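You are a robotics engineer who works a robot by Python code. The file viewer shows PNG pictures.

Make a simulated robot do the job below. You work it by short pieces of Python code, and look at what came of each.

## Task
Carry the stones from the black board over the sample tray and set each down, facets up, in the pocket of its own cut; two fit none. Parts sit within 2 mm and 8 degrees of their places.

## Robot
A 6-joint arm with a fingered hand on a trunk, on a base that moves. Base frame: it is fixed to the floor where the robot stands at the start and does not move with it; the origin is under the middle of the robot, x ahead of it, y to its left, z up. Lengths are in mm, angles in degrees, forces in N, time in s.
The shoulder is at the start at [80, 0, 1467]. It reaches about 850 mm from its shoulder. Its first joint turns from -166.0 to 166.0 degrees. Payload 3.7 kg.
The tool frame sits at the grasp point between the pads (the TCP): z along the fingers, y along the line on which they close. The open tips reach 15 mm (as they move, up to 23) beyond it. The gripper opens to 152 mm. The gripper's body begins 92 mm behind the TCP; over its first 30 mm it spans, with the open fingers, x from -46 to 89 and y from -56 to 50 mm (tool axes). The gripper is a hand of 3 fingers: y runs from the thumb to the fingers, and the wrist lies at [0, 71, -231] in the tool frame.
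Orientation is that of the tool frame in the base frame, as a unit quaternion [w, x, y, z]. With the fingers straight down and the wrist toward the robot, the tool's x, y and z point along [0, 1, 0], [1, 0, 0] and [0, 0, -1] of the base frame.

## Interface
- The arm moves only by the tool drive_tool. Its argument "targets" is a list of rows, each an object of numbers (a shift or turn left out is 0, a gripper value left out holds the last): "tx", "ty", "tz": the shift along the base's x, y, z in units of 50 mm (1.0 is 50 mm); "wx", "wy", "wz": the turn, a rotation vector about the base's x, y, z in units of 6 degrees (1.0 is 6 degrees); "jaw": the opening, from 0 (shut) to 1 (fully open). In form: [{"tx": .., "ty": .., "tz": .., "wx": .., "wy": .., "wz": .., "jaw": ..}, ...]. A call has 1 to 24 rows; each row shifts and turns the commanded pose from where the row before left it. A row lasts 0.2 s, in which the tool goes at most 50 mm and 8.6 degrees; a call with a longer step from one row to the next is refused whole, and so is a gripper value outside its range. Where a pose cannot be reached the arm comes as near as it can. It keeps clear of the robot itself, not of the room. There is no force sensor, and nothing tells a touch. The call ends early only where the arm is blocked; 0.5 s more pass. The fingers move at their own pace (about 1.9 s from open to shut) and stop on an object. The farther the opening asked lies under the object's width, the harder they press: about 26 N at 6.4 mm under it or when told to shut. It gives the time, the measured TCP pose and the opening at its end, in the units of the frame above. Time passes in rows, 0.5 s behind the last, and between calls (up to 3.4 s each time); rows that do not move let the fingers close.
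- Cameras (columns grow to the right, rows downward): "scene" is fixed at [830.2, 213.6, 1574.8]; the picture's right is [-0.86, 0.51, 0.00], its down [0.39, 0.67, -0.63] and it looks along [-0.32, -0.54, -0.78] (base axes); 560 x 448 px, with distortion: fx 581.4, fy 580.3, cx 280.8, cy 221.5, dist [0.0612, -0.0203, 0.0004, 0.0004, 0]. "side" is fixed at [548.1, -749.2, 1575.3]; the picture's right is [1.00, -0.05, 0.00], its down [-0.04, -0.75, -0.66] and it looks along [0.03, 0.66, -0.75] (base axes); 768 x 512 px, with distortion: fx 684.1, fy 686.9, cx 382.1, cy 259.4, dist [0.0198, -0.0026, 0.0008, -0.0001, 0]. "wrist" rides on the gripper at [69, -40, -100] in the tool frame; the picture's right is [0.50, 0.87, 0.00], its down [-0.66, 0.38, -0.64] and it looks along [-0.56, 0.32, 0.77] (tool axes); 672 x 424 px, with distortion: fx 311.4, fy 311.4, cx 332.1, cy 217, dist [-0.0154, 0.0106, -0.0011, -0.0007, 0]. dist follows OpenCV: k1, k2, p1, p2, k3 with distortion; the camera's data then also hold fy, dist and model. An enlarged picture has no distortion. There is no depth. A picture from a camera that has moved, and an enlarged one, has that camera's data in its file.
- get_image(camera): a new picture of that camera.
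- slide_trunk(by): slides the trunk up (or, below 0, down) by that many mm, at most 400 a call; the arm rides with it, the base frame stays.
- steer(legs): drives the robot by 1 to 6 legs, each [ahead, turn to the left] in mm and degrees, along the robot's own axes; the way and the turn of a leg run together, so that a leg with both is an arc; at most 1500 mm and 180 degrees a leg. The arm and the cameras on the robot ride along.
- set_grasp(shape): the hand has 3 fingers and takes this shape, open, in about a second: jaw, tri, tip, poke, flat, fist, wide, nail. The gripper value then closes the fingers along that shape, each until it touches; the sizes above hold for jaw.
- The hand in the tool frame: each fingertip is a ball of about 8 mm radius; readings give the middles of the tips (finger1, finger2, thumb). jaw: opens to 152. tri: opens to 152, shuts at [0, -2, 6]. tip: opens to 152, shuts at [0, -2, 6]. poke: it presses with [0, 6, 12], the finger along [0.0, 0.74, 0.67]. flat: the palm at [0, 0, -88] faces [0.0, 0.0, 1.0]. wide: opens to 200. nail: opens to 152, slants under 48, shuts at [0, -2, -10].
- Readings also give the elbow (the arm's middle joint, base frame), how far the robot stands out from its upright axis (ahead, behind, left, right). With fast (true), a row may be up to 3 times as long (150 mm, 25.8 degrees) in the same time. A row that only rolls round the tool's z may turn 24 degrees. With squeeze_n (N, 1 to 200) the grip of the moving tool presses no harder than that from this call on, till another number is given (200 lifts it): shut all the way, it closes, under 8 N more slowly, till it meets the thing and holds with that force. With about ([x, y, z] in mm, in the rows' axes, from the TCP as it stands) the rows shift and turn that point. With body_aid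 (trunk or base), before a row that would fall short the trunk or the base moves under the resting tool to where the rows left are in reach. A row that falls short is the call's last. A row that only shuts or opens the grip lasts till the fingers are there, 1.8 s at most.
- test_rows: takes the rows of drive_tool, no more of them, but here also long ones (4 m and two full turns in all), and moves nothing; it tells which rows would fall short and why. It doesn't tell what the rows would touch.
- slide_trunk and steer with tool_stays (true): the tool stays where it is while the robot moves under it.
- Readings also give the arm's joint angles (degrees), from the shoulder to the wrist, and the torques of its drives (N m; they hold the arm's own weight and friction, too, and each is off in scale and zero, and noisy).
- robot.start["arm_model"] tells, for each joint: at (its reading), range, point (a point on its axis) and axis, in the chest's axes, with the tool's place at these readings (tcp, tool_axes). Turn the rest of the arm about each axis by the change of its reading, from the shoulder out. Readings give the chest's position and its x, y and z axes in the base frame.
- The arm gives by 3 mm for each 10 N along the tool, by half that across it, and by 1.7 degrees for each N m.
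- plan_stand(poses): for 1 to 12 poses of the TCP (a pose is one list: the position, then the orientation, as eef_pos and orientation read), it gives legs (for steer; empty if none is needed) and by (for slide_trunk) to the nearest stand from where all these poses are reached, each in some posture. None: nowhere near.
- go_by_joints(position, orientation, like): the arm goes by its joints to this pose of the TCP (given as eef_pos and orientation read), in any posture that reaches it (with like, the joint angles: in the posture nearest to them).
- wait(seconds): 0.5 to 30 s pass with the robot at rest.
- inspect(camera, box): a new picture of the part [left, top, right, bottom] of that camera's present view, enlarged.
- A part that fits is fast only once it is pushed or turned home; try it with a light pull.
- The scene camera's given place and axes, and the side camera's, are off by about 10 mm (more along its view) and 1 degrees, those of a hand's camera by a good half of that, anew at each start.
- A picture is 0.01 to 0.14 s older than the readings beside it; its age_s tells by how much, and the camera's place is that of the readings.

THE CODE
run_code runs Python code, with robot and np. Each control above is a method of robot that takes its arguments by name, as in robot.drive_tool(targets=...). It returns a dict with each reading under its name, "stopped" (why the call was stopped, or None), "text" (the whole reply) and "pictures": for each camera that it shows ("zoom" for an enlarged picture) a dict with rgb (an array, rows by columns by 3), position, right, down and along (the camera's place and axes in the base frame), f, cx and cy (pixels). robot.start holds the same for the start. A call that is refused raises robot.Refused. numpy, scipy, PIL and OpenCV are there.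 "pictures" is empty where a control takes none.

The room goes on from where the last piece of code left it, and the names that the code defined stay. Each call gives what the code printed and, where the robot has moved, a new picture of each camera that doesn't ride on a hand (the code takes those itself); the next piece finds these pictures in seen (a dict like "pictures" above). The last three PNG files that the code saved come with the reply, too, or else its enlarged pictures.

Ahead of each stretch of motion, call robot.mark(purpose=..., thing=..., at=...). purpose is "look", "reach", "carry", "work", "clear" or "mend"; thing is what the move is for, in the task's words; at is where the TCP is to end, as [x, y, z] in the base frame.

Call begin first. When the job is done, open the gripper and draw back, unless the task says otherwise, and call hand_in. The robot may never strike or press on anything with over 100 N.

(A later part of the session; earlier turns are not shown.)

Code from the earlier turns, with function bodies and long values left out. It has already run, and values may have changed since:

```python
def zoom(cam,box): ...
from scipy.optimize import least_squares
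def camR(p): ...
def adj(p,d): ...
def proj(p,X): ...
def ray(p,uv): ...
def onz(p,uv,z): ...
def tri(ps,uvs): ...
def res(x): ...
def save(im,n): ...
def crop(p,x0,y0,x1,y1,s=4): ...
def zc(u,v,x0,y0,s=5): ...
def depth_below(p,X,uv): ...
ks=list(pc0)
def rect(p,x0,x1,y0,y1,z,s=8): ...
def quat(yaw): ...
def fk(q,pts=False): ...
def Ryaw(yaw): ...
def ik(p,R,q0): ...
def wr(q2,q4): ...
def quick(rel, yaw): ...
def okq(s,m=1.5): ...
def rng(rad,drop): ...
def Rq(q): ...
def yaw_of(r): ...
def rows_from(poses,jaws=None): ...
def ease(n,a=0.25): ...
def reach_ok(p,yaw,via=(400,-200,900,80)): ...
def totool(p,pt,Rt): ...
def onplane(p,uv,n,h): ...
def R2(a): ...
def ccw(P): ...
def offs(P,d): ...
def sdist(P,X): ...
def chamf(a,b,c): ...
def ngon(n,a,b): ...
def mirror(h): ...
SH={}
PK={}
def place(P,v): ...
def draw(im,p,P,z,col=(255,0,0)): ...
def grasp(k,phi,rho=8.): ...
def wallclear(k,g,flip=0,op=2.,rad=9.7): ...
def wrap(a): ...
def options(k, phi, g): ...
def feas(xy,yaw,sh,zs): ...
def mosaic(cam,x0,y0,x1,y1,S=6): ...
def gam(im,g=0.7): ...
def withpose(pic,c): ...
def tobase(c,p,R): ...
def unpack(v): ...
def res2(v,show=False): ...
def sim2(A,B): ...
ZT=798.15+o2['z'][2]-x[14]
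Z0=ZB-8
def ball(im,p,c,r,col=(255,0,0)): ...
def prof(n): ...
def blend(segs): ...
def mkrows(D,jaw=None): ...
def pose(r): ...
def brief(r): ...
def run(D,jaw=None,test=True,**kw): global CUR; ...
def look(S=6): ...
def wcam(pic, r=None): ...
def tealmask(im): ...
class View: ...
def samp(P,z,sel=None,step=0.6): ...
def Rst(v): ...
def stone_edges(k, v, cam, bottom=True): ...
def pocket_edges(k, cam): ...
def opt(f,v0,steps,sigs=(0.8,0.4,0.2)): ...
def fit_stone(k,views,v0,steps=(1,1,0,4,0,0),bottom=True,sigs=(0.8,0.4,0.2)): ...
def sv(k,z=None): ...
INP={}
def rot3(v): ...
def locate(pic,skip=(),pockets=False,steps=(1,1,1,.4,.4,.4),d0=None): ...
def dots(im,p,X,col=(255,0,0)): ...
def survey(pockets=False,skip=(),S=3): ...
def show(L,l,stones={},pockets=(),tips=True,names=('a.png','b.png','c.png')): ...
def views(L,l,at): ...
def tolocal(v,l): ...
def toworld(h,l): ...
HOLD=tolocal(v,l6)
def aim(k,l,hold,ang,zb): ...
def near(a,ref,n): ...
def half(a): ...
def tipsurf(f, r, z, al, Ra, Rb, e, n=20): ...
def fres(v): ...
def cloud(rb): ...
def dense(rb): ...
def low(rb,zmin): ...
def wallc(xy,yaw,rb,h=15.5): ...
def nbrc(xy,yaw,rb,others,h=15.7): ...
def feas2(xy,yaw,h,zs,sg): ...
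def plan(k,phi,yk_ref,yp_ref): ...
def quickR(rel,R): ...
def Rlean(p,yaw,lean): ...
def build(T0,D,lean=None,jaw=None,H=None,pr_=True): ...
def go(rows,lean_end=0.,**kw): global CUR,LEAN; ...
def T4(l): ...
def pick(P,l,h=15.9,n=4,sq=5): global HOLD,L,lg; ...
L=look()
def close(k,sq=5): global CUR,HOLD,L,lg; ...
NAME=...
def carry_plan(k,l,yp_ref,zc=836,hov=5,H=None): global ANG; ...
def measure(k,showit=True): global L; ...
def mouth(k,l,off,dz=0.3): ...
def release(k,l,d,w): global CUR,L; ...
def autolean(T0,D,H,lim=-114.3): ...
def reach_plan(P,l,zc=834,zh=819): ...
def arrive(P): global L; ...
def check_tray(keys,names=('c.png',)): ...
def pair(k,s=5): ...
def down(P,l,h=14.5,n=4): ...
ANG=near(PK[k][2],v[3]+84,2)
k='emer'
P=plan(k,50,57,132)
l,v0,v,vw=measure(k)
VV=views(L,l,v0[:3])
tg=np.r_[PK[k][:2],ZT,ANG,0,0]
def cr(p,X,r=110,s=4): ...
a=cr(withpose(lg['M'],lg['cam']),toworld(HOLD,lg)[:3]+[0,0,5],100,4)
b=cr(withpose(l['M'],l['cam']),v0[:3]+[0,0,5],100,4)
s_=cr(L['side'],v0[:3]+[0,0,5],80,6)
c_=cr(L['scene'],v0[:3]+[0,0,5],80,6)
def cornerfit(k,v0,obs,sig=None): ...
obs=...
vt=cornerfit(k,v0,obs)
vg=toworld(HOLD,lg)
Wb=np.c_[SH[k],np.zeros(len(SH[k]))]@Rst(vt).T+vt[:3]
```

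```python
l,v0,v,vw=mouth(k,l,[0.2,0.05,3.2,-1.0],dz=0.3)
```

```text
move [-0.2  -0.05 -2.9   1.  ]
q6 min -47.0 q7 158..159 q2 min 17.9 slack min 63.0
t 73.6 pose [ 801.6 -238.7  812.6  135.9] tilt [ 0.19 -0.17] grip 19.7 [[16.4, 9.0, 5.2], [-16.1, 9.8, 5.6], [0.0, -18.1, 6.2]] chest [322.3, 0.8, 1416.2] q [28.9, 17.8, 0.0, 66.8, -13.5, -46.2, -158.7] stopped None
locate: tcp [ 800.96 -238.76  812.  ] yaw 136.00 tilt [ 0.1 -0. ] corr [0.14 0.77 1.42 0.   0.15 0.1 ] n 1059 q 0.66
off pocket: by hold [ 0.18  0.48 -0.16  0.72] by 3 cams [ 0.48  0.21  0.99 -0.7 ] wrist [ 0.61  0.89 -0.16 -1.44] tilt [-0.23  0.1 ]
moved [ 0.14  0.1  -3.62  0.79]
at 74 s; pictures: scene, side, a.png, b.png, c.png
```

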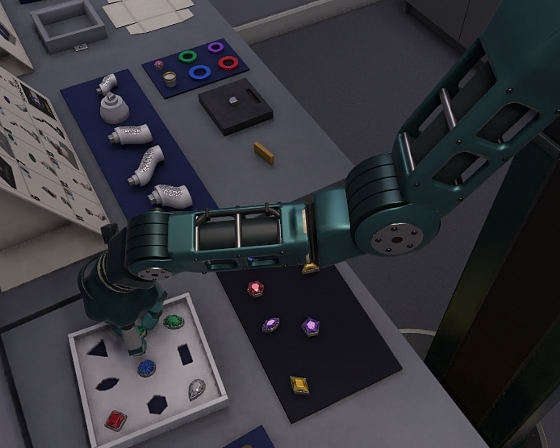

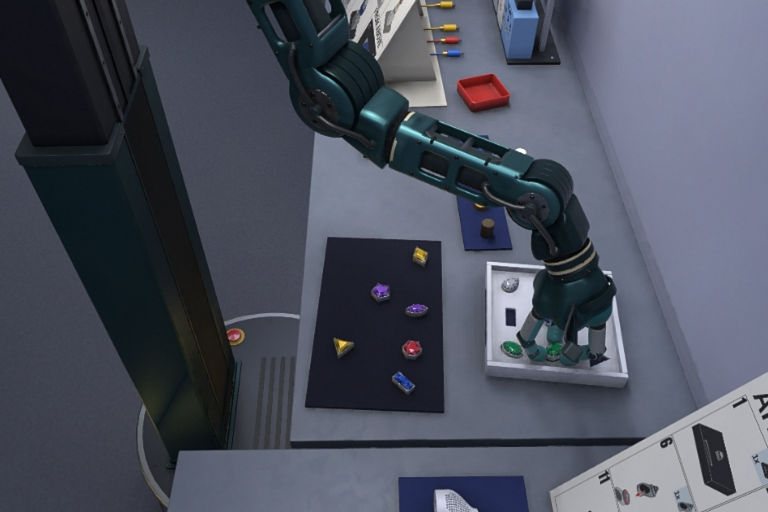

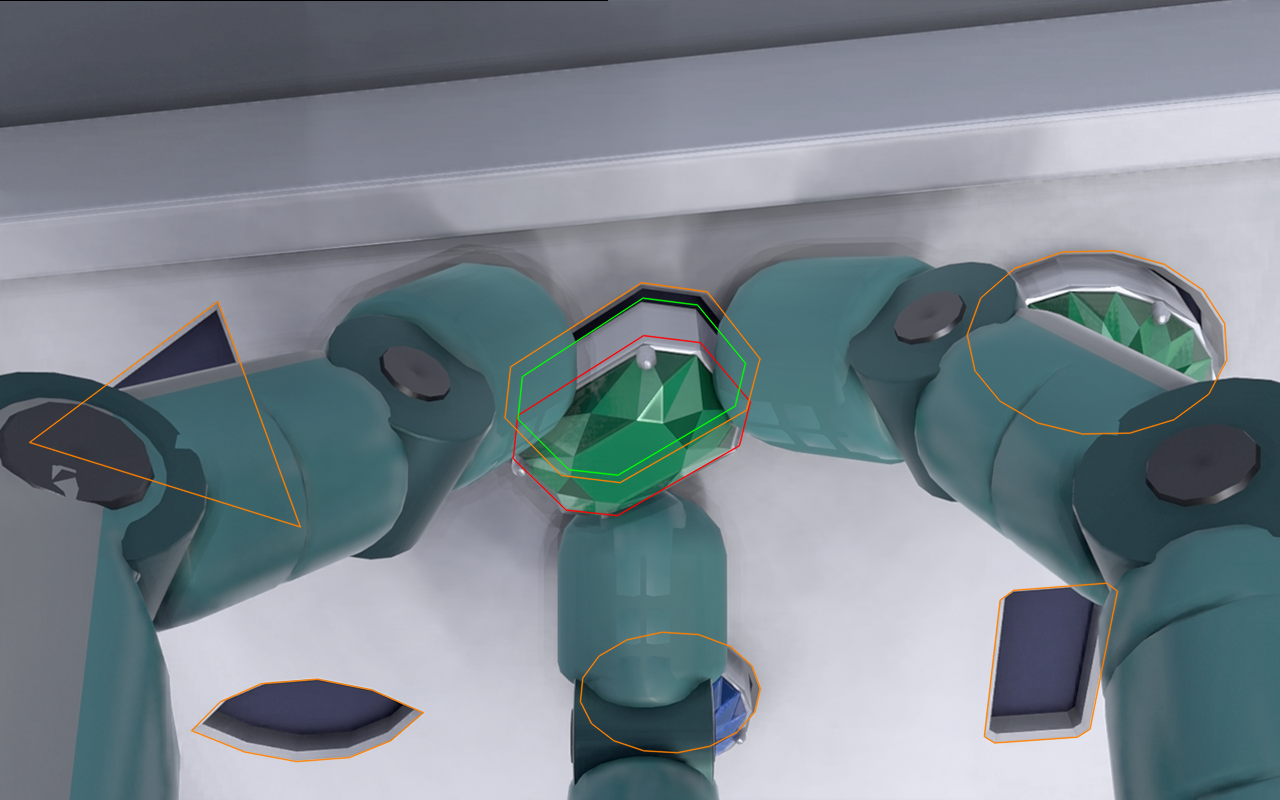

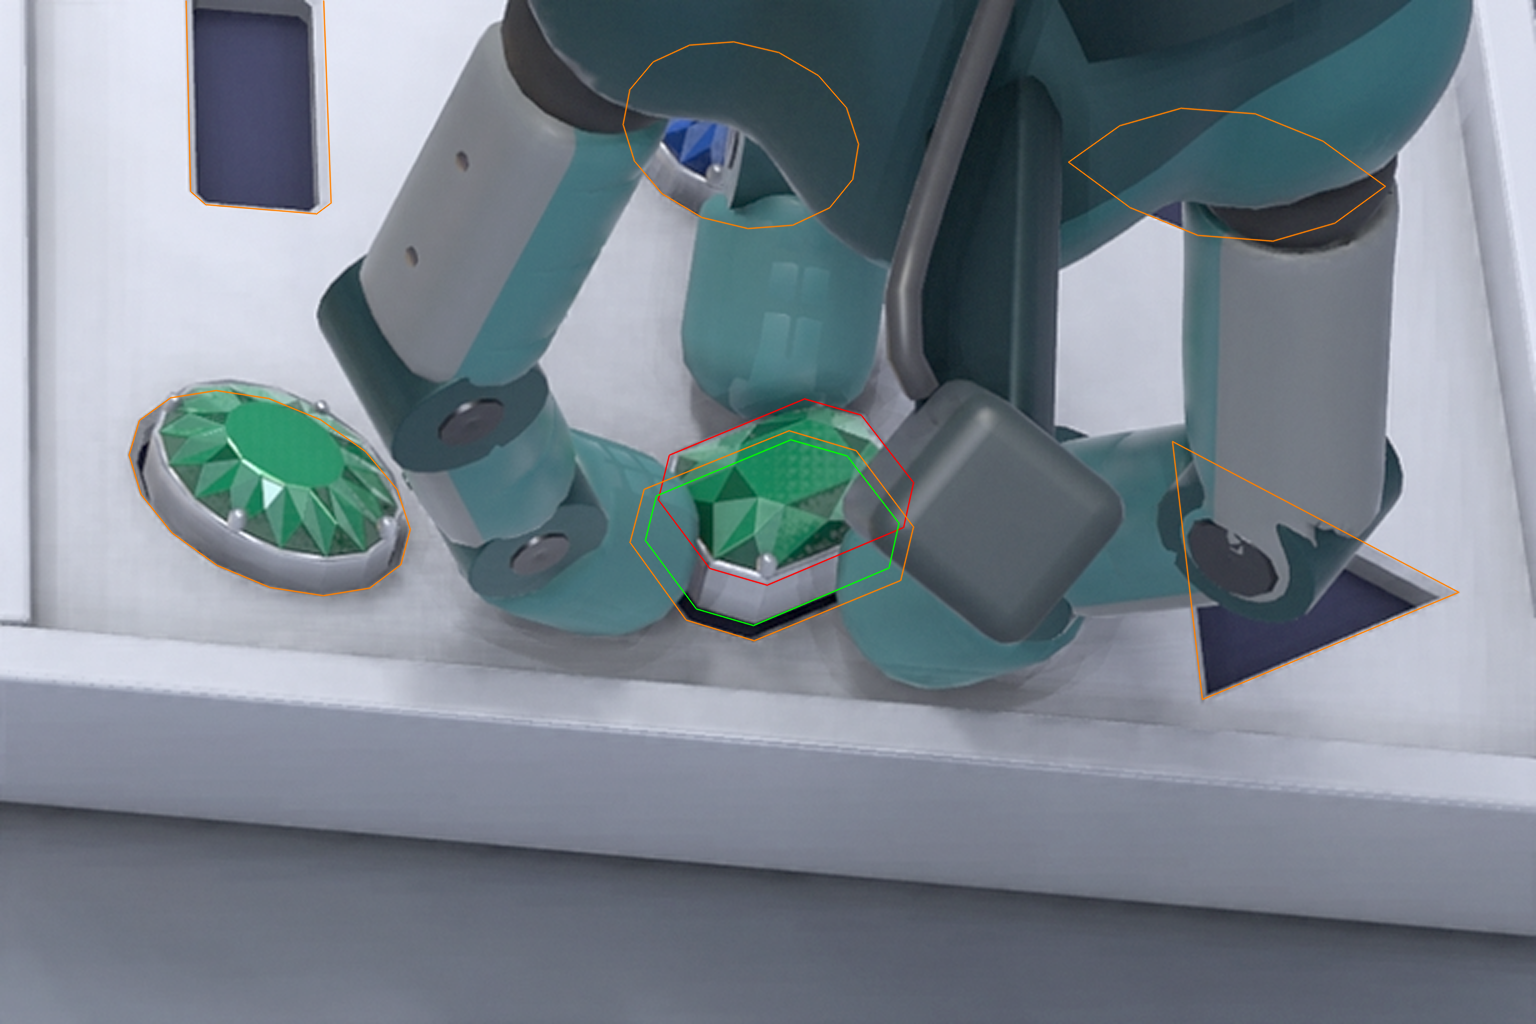

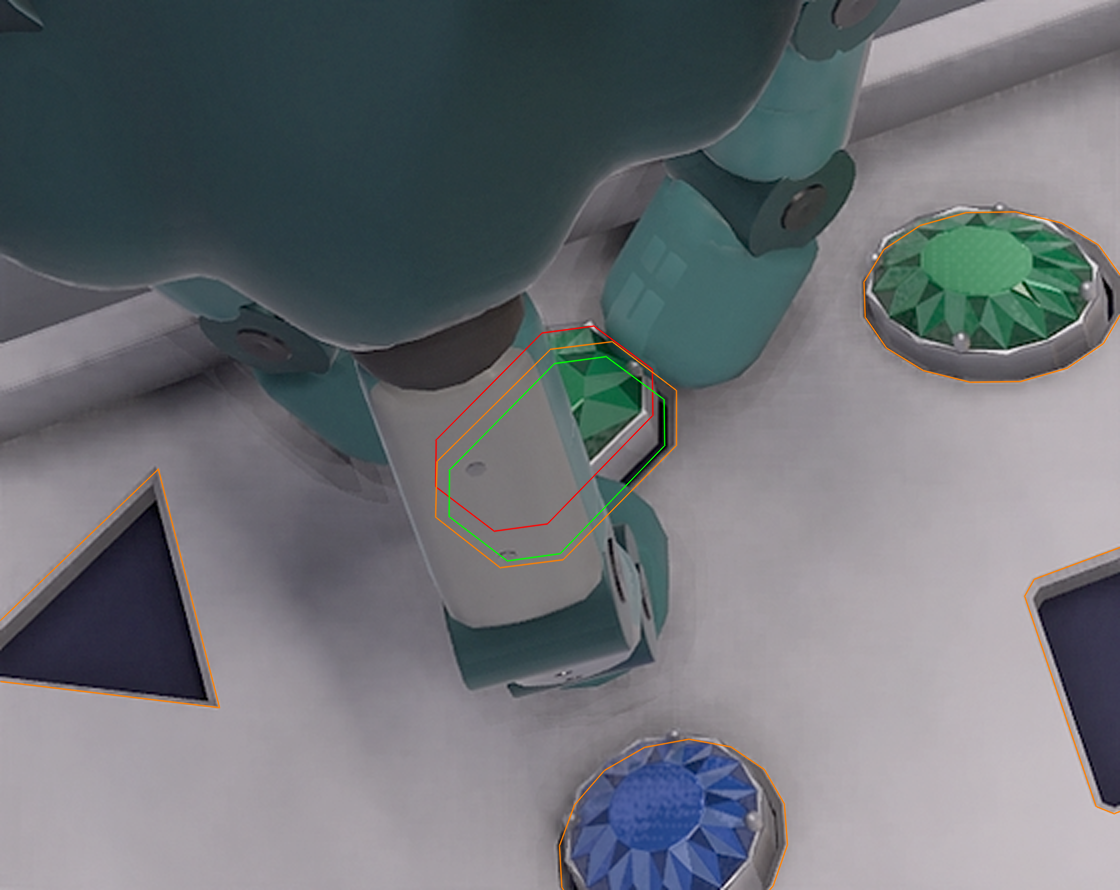

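```python
l=release(k,l,[-0.3,-0.15,-0.6,0.3],2*(P['g']['r']-8)+1.5)
```

```text
t 75.2 pose [ 800.4  -240.9   812.3   136.41] tilt [ 0.26 -0.02] grip 25.2 [[17.5, 11.4, 6.5], [-18.4, 10.3, 5.9], [0.1, -22.2, 5.8]] chest [322.4, 0.7, 1416.2] q [29.0, 17.5, 0.0, 67.2, -13.0, -46.2, -159.5] stopped None
locate: tcp [ 799.98 -238.29  812.29] yaw 136.51 tilt [ 0.1 -0.1] corr [ 0.49  0.71 -0.86 -0.12  0.26  0.07] n 1076 q 0.68
stone off seat [ 0.12  0.15 -0.48  3.22 -3.14  0.98] 145.88563286956827 hand moved [-0.99  0.47  0.29  0.51]
at 75 s; pictures: scene, side, a.png, b.png, c.png
```

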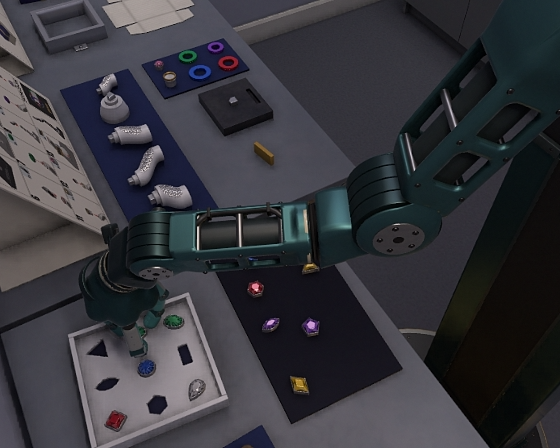

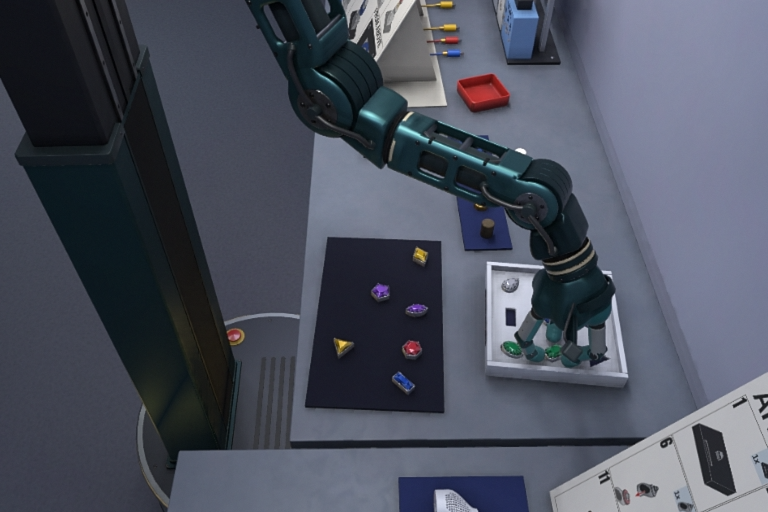

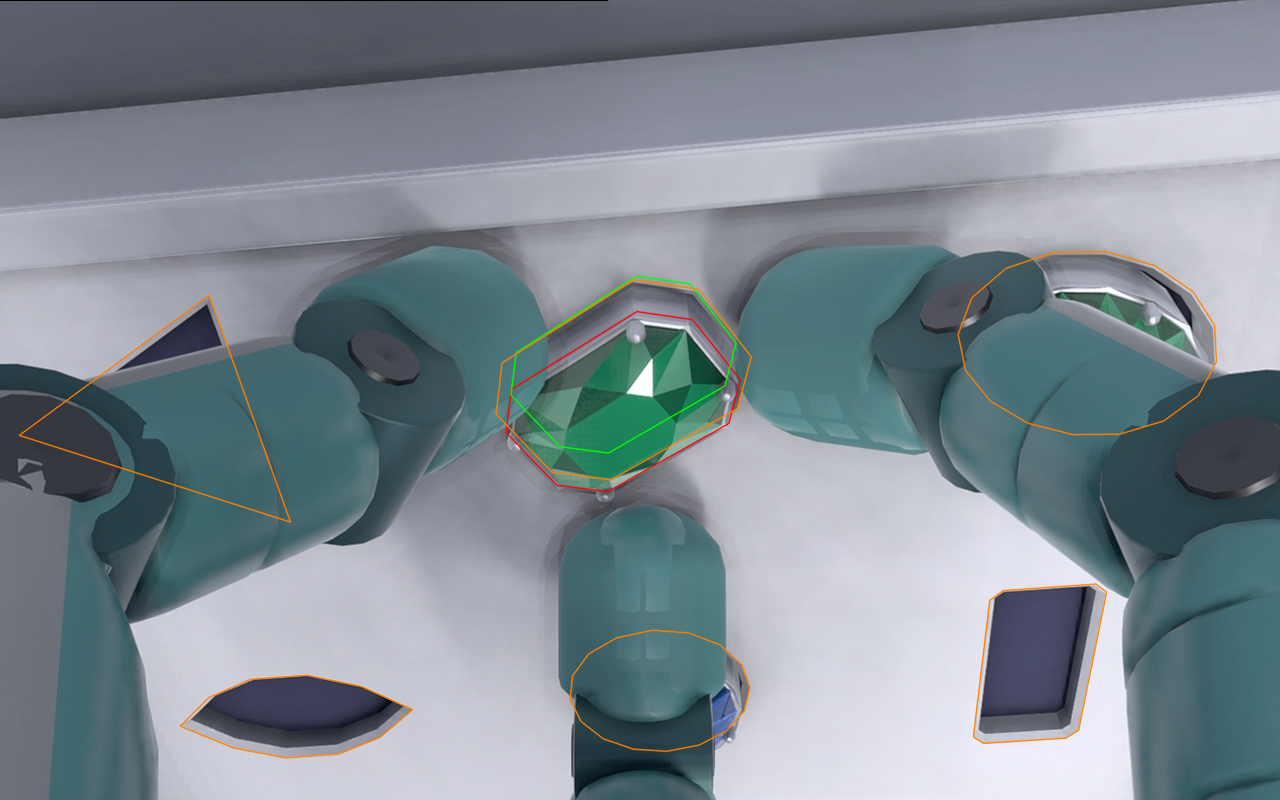

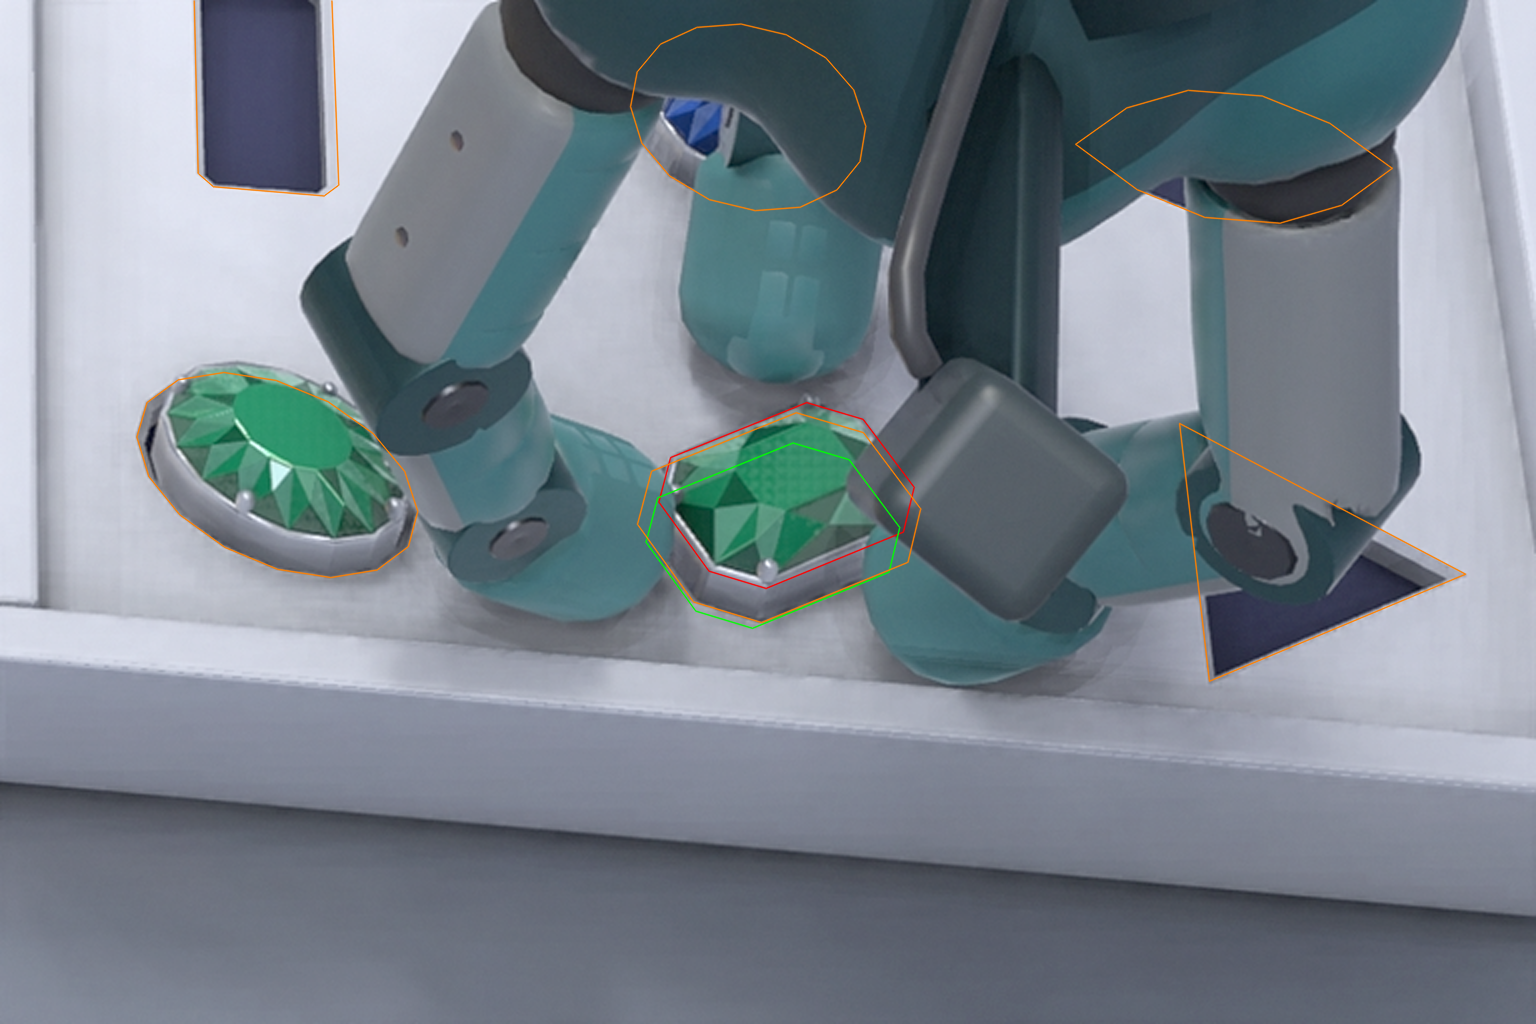

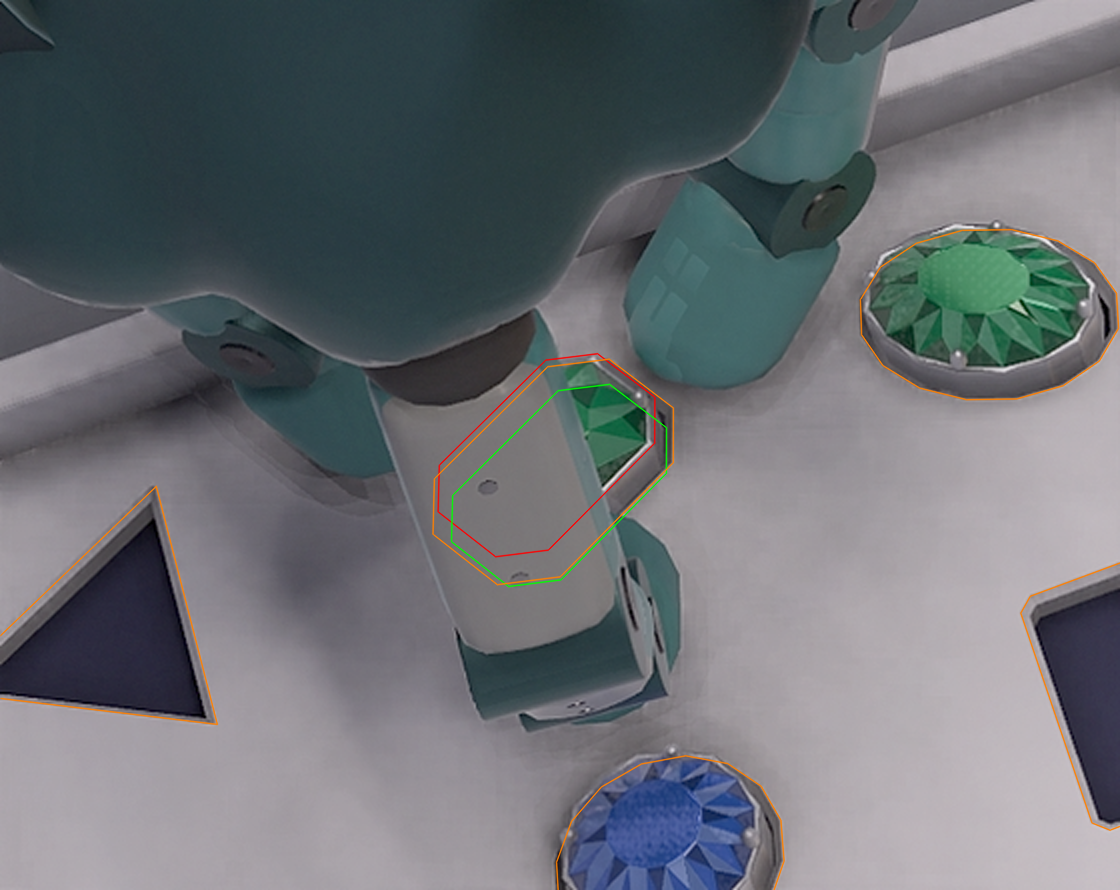

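```python
def nbrp(xy,yaw,rb,others,h=14.5):
    R=Ryaw(yaw);X=np.vstack(low(rb,h-6.5))[::3]@R.T;o={}
    for j in others:
        if np.linalg.norm(PK[j][:2]-xy)>85:continue
        o[j]=round(float(sdist(place(SH[j],PK[j]),X[:,:2]+xy)[0].min()),1)
    return o
for phi,a,b in ((50,114,103),(55,119,108),(60,124,113),(65,129,118)):
    P=plan('marq',phi,a,b); print(nbrp(P['b'],P['yp'],P['g']['r']+.5,INP)); T0,D,ln,G=reach_plan(P,l); rows=build(T0,D,ln,{4:2*(P['g']['r']+2.6-8)},pr_=False); print(robot.test_rows(targets=rows)['text'][:30])
print(SH['marq'].round(1))
```

```text
marq phi 50 yaw 114.1 -> 102.5 [ 618.29 -155.51] [ 860.59 -190.06] r 18.1 fr 14 ang [ 19. -24. -20.] wall held [40.09  6.42 15.06] open [43.04  4.51 14.01] nbr [(np.float64(13.1), 'penta'), (np.float64(12.6), 'penta')]
{'round': 5.9, 'square': 15.5, 'emer': 44.1}
rows 11 lean max 0.0 end 0.0 z near rim [815. 823. 834. 834. 834.]
q6 min -62.0 q7 133..160 q2 min -15.0 slack min 65.6
every row is in reach
fingerti
marq phi 55 yaw 119.1 -> 107.5 [ 617.61 -156.1 ] [ 859.81 -190.5 ] r 18.1 fr 3 ang [ 28. -12. -25.] wall held [41.    8.99 14.2 ] open [43.99  7.28 12.92] nbr [(np.float64(15.4), 'penta'), (np.float64(15.1), 'penta')]
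{'round': 4.0, 'square': 13.9, 'emer': 41.2}
rows 11 lean max 0.0 end 0.0 z near rim [815. 823. 834. 834. 834.]
q6 min -60.2 q7 140..160 q2 min -15.7 slack min 65.6
every row is in reach
fingerti
marq phi 60 yaw 124.1 -> 112.5 [ 617.35 -156.88] [ 859.4  -191.22] r 18.1 fr 5 ang [ 30.  -0. -30.] wall held [41.36 11.29 12.94] open [44.36  9.8  11.42] nbr [(np.float64(18.3), 'penta'), (np.float64(18.1), 'penta')]
{'round': 3.0, 'square': 12.6, 'emer': 38.3}
rows 11 lean max 0.0 end 0.0 z near rim [815. 823. 834. 834. 834.]
q6 min -58.7 q7 147..160 q2 min -16.1 slack min 65.6
every row is in reach
fingerti
marq phi 65 yaw 129.1 -> 117.5 [ 617.72 -157.62] [ 859.61 -192.02] r 18.1 fr 3 ang [ 25.  12. -28.] wall held [40.97 13.08 11.14] open [43.96 11.83  9.4 ] nbr [(np.float64(21.5), 'penta'), (np.float64(21.3), 'penta')]
{'round': 4.2, 'square': 11.8, 'emer': 35.9}
rows 11 lean max 0.0 end 0.0 z near rim [815. 823. 834. 834. 834.]
q6 min -57.7 q7 155..161 q2 min -16.4 slack min 65.6
every row is in reach
fingerti
[[ 15.9   0. ]
 [ 10.8   4.6]
 [  4.    7.7]
 [ -4.    7.7]
 [-10.8   4.6]
 [-15.9   0. ]
 [-10.8  -4.6]
 [ -4.   -7.7]
 [  4.   -7.7]
 [ 10.8  -4.6]]
at 75 s; pictures: scene, side
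```

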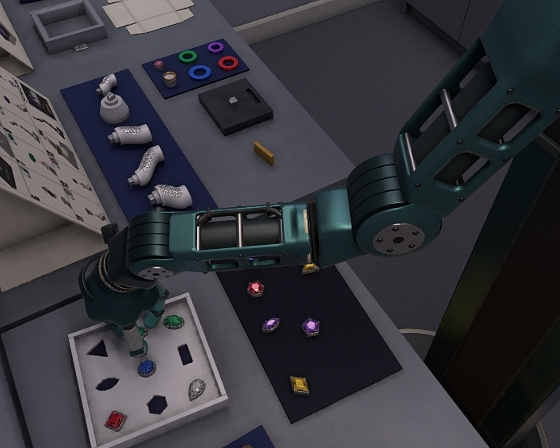

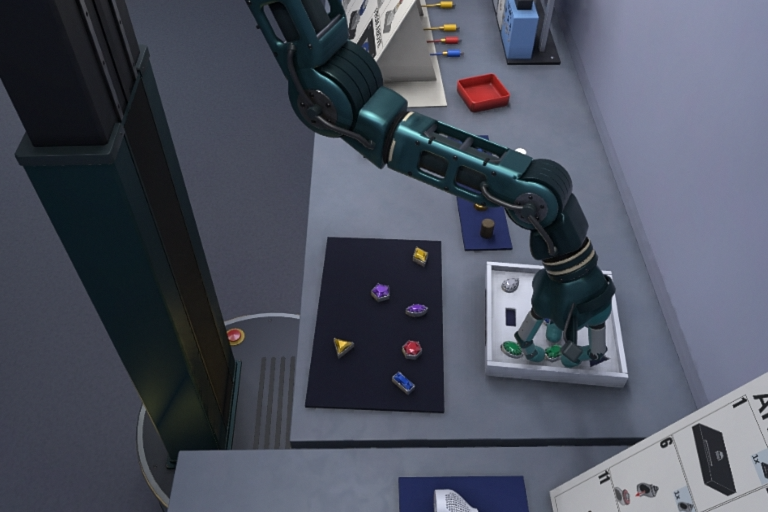

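```python
for phi,a,b in ((30,94,82),(90,154,142),(90,94,142),(90,34,22),(30,94,82),(40,104,92),(20,84,72),(80,144,132)):
    P=plan('marq',phi,a,b); print('   com %.1f'%P['g']['com'],nbrp(P['b'],P['yp'],P['g']['r']+.5,INP))
```

```text
marq phi 30 yaw 94.1 -> 82.5 [ 623.   -154.26] [ 865.45 -189.78] r 17.9 fr 8 ang [ 25. -25.   0.] wall held [32.86 -4.3  16.96] open [35.47 -6.89 16.95] nbr [(np.float64(6.9), 'penta'), (np.float64(5.9), 'penta')]
   com -4.6 {'round': 16.6, 'square': 24.3, 'emer': 43.0}
marq phi 90 yaw 154.1 -> 142.5 [ 623.31 -158.67] [ 864.88 -194.17] r 17.9 fr 8 ang [  0.  25. -25.] wall held [32.73 17.14 -0.35] open [35.32 17.16 -2.96] nbr [(np.float64(26.5), 'penta'), (np.float64(26.3), 'penta')]
   com -4.6 {'round': 16.4, 'square': 9.9, 'emer': 30.0}
marq phi 90 yaw 154.1 -> 142.5 [ 623.31 -158.67] [ 864.88 -194.17] r 17.9 fr 8 ang [  0.  25. -25.] wall held [32.73 17.14 -0.35] open [35.32 17.16 -2.96] nbr [(np.float64(26.5), 'penta'), (np.float64(26.3), 'penta')]
   com -4.6 {'round': 16.4, 'square': 9.9, 'emer': 30.0}
marq phi 90 yaw 34.1 -> 22.5 [ 623.31 -158.67] [ 864.88 -194.17] r 17.9 fr 8 ang [  0.  25. -25.] wall held [17.14 -4.51 32.71] open [17.16 -7.11 35.3 ] nbr [(np.float64(26.5), 'penta'), (np.float64(26.3), 'penta')]
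   com -4.6 {'round': 17.6, 'square': 9.3, 'emer': 31.9}
marq phi 30 yaw 94.1 -> 82.5 [ 623.   -154.26] [ 865.45 -189.78] r 17.9 fr 8 ang [ 25. -25.   0.] wall held [32.86 -4.3  16.96] open [35.47 -6.89 16.95] nbr [(np.float64(6.9), 'penta'), (np.float64(5.9), 'penta')]
   com -4.6 {'round': 16.6, 'square': 24.3, 'emer': 43.0}
marq phi 40 yaw 104.1 -> 92.5 [ 620.58 -154.82] [ 862.98 -189.85] r 17.8 fr 16 ang [ 26. -28. -10.] wall held [36.62  0.87 16.08] open [39.44 -1.42 15.54] nbr [(np.float64(8.6), 'penta'), (np.float64(8.0), 'penta')]
   com -4.2 {'round': 11.0, 'square': 19.2, 'emer': 44.4}
marq phi 20 yaw 84.1 -> 72.5 [ 625.46 -154.47] [ 867.83 -190.49] r 17.8 fr 16 ang [ 28. -26.  10.] wall held [28.54 -8.99 17.65] open [ 30.84 -11.81  18.16] nbr [(np.float64(9.0), 'penta'), (np.float64(8.0), 'penta')]
   com -4.2 {'round': 22.1, 'square': 19.6, 'emer': 42.0}
marq phi 80 yaw 144.1 -> 132.5 [ 620.84 -158.45] [ 862.51 -193.46] r 17.8 fr 16 ang [ 10.  28. -26.] wall held [36.51 16.03  4.32] open [39.33 15.53  2.01] nbr [(np.float64(28.1), 'penta'), (np.float64(28.1), 'penta')]
   com -4.2 {'round': 10.8, 'square': 9.7, 'emer': 31.5}
at 75 s; pictures: none, as the robot has not moved
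```

```python
k='marq';P=plan(k,56,120,109); T0,D,ln,G=reach_plan(P,l); rows=build(T0,D,ln,{4:2*(P['g']['r']+2.6-8)},pr_=False)
print((T0+np.cumsum(D,0))[:6].round(1))
robot.mark(purpose='reach',thing=NAME[k],at=[float(G[0]),float(G[1]),802.]); go(rows,ln[-1]); l=arrive(P); check_tray(['round','oval','square','emer'])
```

```text
marq phi 56 yaw 120.1 -> 108.5 [ 617.52 -156.24] [ 859.69 -190.63] r 18.1 fr 5 ang [ 30. -10. -26.] wall held [41.14  9.47 14.01] open [44.13  7.81 12.68] nbr [(np.float64(16.0), 'penta'), (np.float64(15.7), 'penta')]
rows 11 lean max 0.0 end 0.0 z near rim [815. 823. 834. 834. 834.]
q6 min -59.9 q7 142..160 q2 min -15.8 slack min 65.6
[[ 800.  -238.3  815.5  136.5]
 [ 800.  -238.3  823.1  136.5]
 [ 791.7 -234.6  830.8  135.8]
 [ 771.9 -225.7  834.   134. ]
 [ 746.7 -214.3  834.   131.7]
 [ 721.4 -202.9  834.   129.4]]
t 77.8 pose [ 618.6  -156.9   818.8   120.27] tilt [0.33 0.09] grip 25.1 [[17.5, 11.4, 6.5], [-18.4, 10.7, 5.8], [0.5, -21.5, 6.3]] chest [322.4, 0.8, 1416.2] q [28.4, -16.0, 0.0, 107.2, -23.1, -57.5, -141.9] stopped None
locate: tcp [ 617.78 -156.48  818.85] yaw 120.27 tilt [ 0.33 -0.01] corr [-1.06  0.19  1.33 -0.14  0.05  0.04] n 453 q 0.75
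stone moved [-0.26  0.09  0.84] 191.3939907635241 hand off [ 0.26 -0.24 -0.15  0.19]
round off seat [-0.11 -0.49  0.17  0.44  0.16 -0.14] 176
oval off seat [ 0.61  0.41 -0.24 -1.26  2.17 -0.59] 183
square off seat [-0.06 -0.02  0.7  -0.05 -0.71 -0.49] 167
emer off seat [-0.07  0.23  0.26  1.48 -0.18  0.84] 189
at 78 s; pictures: scene, side, a.png, b.png, c.png
```

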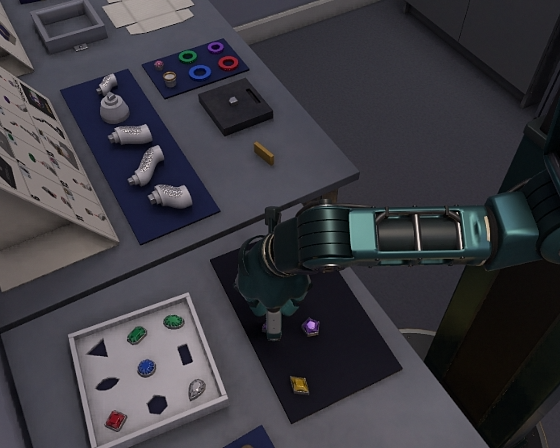

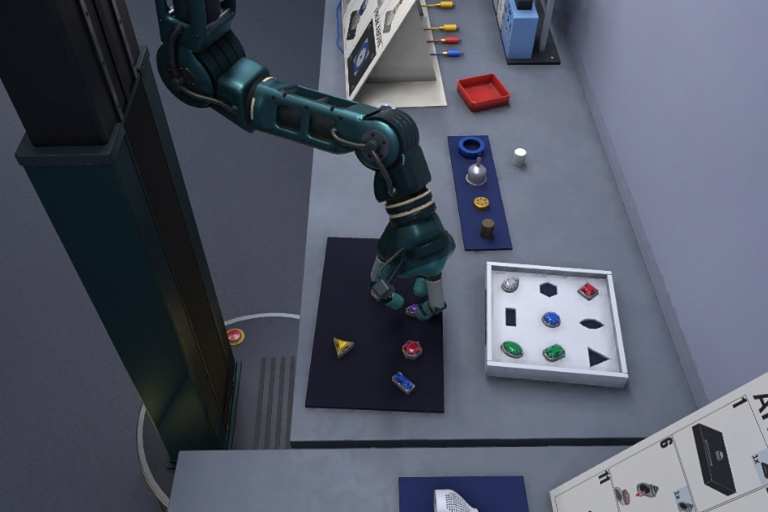

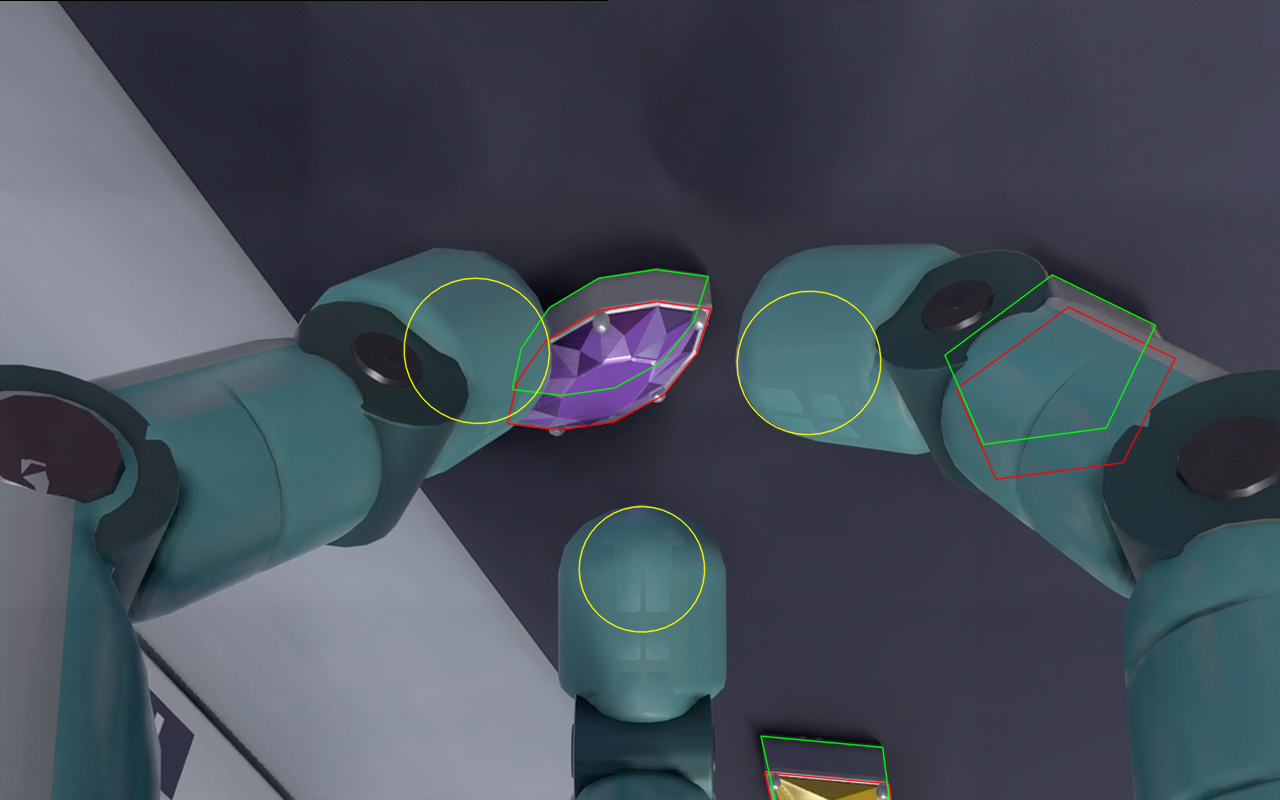

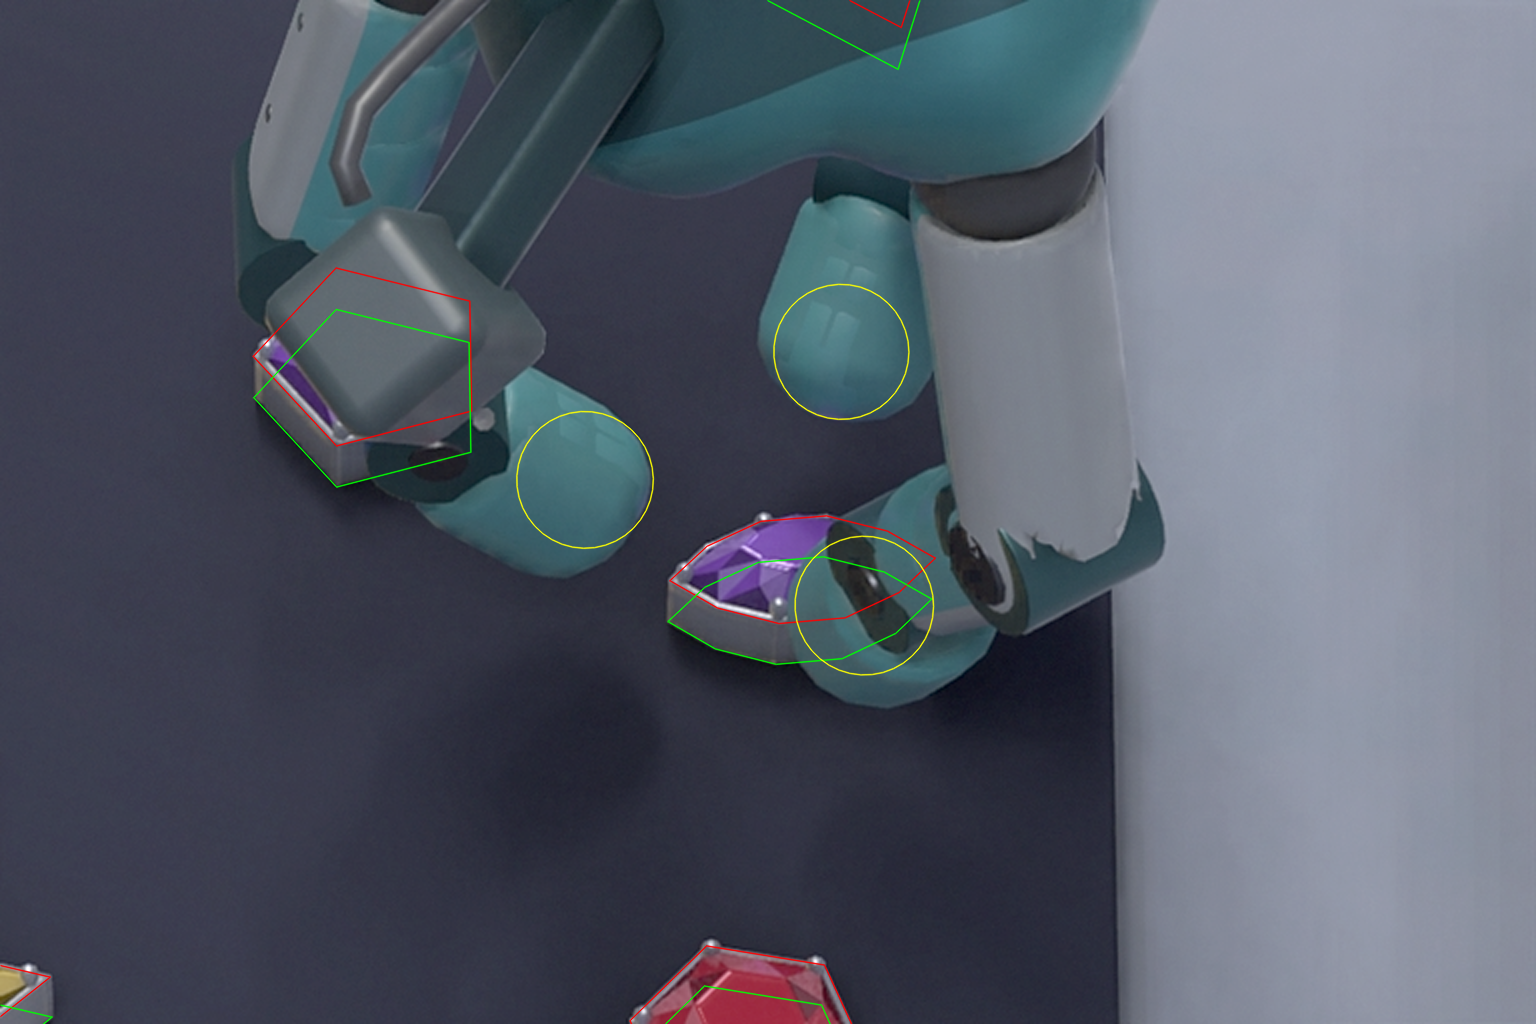

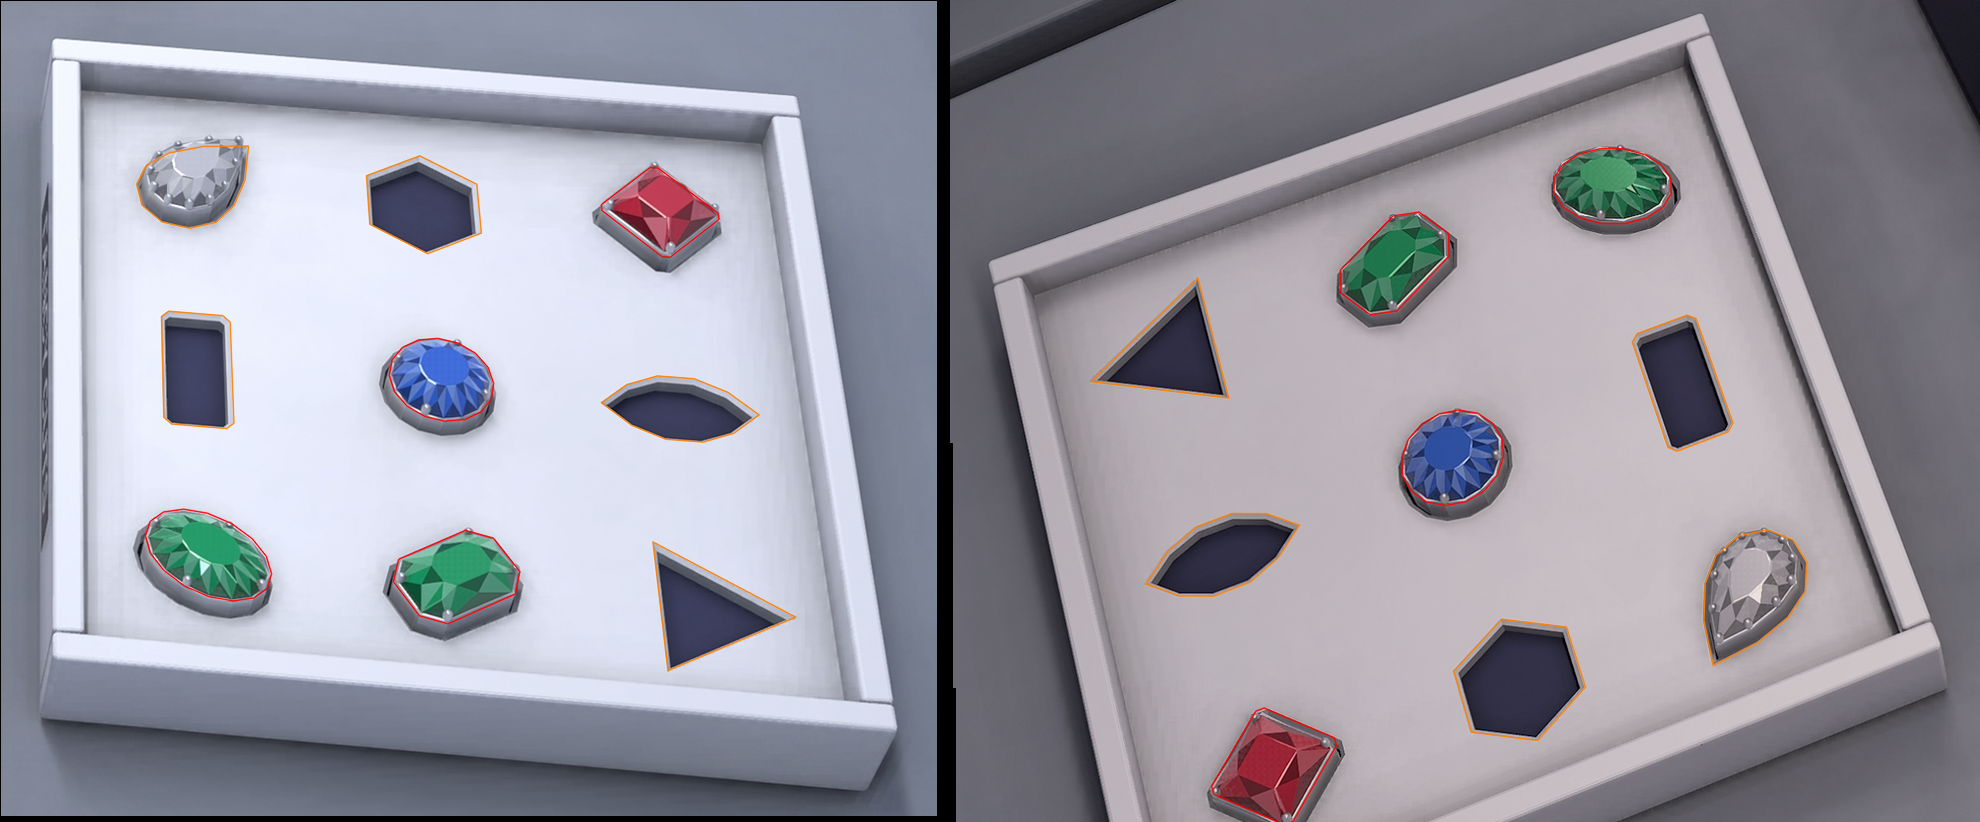

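```python
l=survey()
l=down(P,l,h=14.6)
if 13.3<l['p'][2]-Z0<15.4: v=close(k)
```

```text
locate: tcp [ 617.81 -156.48  818.88] yaw 120.27 tilt [ 0.27 -0.01] corr [-1.03  0.2   1.36 -0.14  0.12  0.04] n 591 q 0.75
down [ -0.3    0.24 -17.13  -0.19]
q6 min -57.6 q7 140..141 q2 min -15.7 slack min 172.4
t 79.1 pose [ 616.9  -156.5   802.1   119.91] tilt [0.41 0.23] grip 25.1 [[17.5, 11.4, 6.5], [-18.4, 10.7, 5.8], [0.5, -21.5, 6.3]] chest [322.4, 0.7, 1416.2] q [28.5, -15.6, 0.0, 103.1, -24.3, -54.4, -139.6] stopped None
locate: tcp [ 617.05 -156.76  801.58] yaw 119.80 tilt [0.42 0.13] corr [-0.12 -0.23  0.88 -0.04  0.    0.03] n 652 q 0.73
h 14.44 off [-0.46 -0.52 -0.16 -0.29]
t 80.0 pose [ 616.9  -156.4   802.2   119.91] tilt [0.41 0.23] grip 15.6 [[13.6, 7.1, 6.2], [-13.5, 7.9, 5.2], [0.5, -16.1, 6.0]] chest [322.5, 0.7, 1416.2] q [28.4, -15.6, 0.0, 103.1, -24.4, -54.4, -139.6] stopped None
locate: tcp [ 617.01 -156.66  801.69] yaw 119.81 tilt [0.26 0.17] corr [-0.06 -0.31  0.8   0.02  0.17  0.03] n 479 q 0.70
h 14.54 stone [ 623.26 -156.79  787.15    3.95    0.      0.  ] moved [ 0.11 -0.33 -0.14] 149.68150242801735
hold [-5.28 -3.23 14.56]
at 80 s; pictures: scene, side, a.png, b.png, c.png
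```

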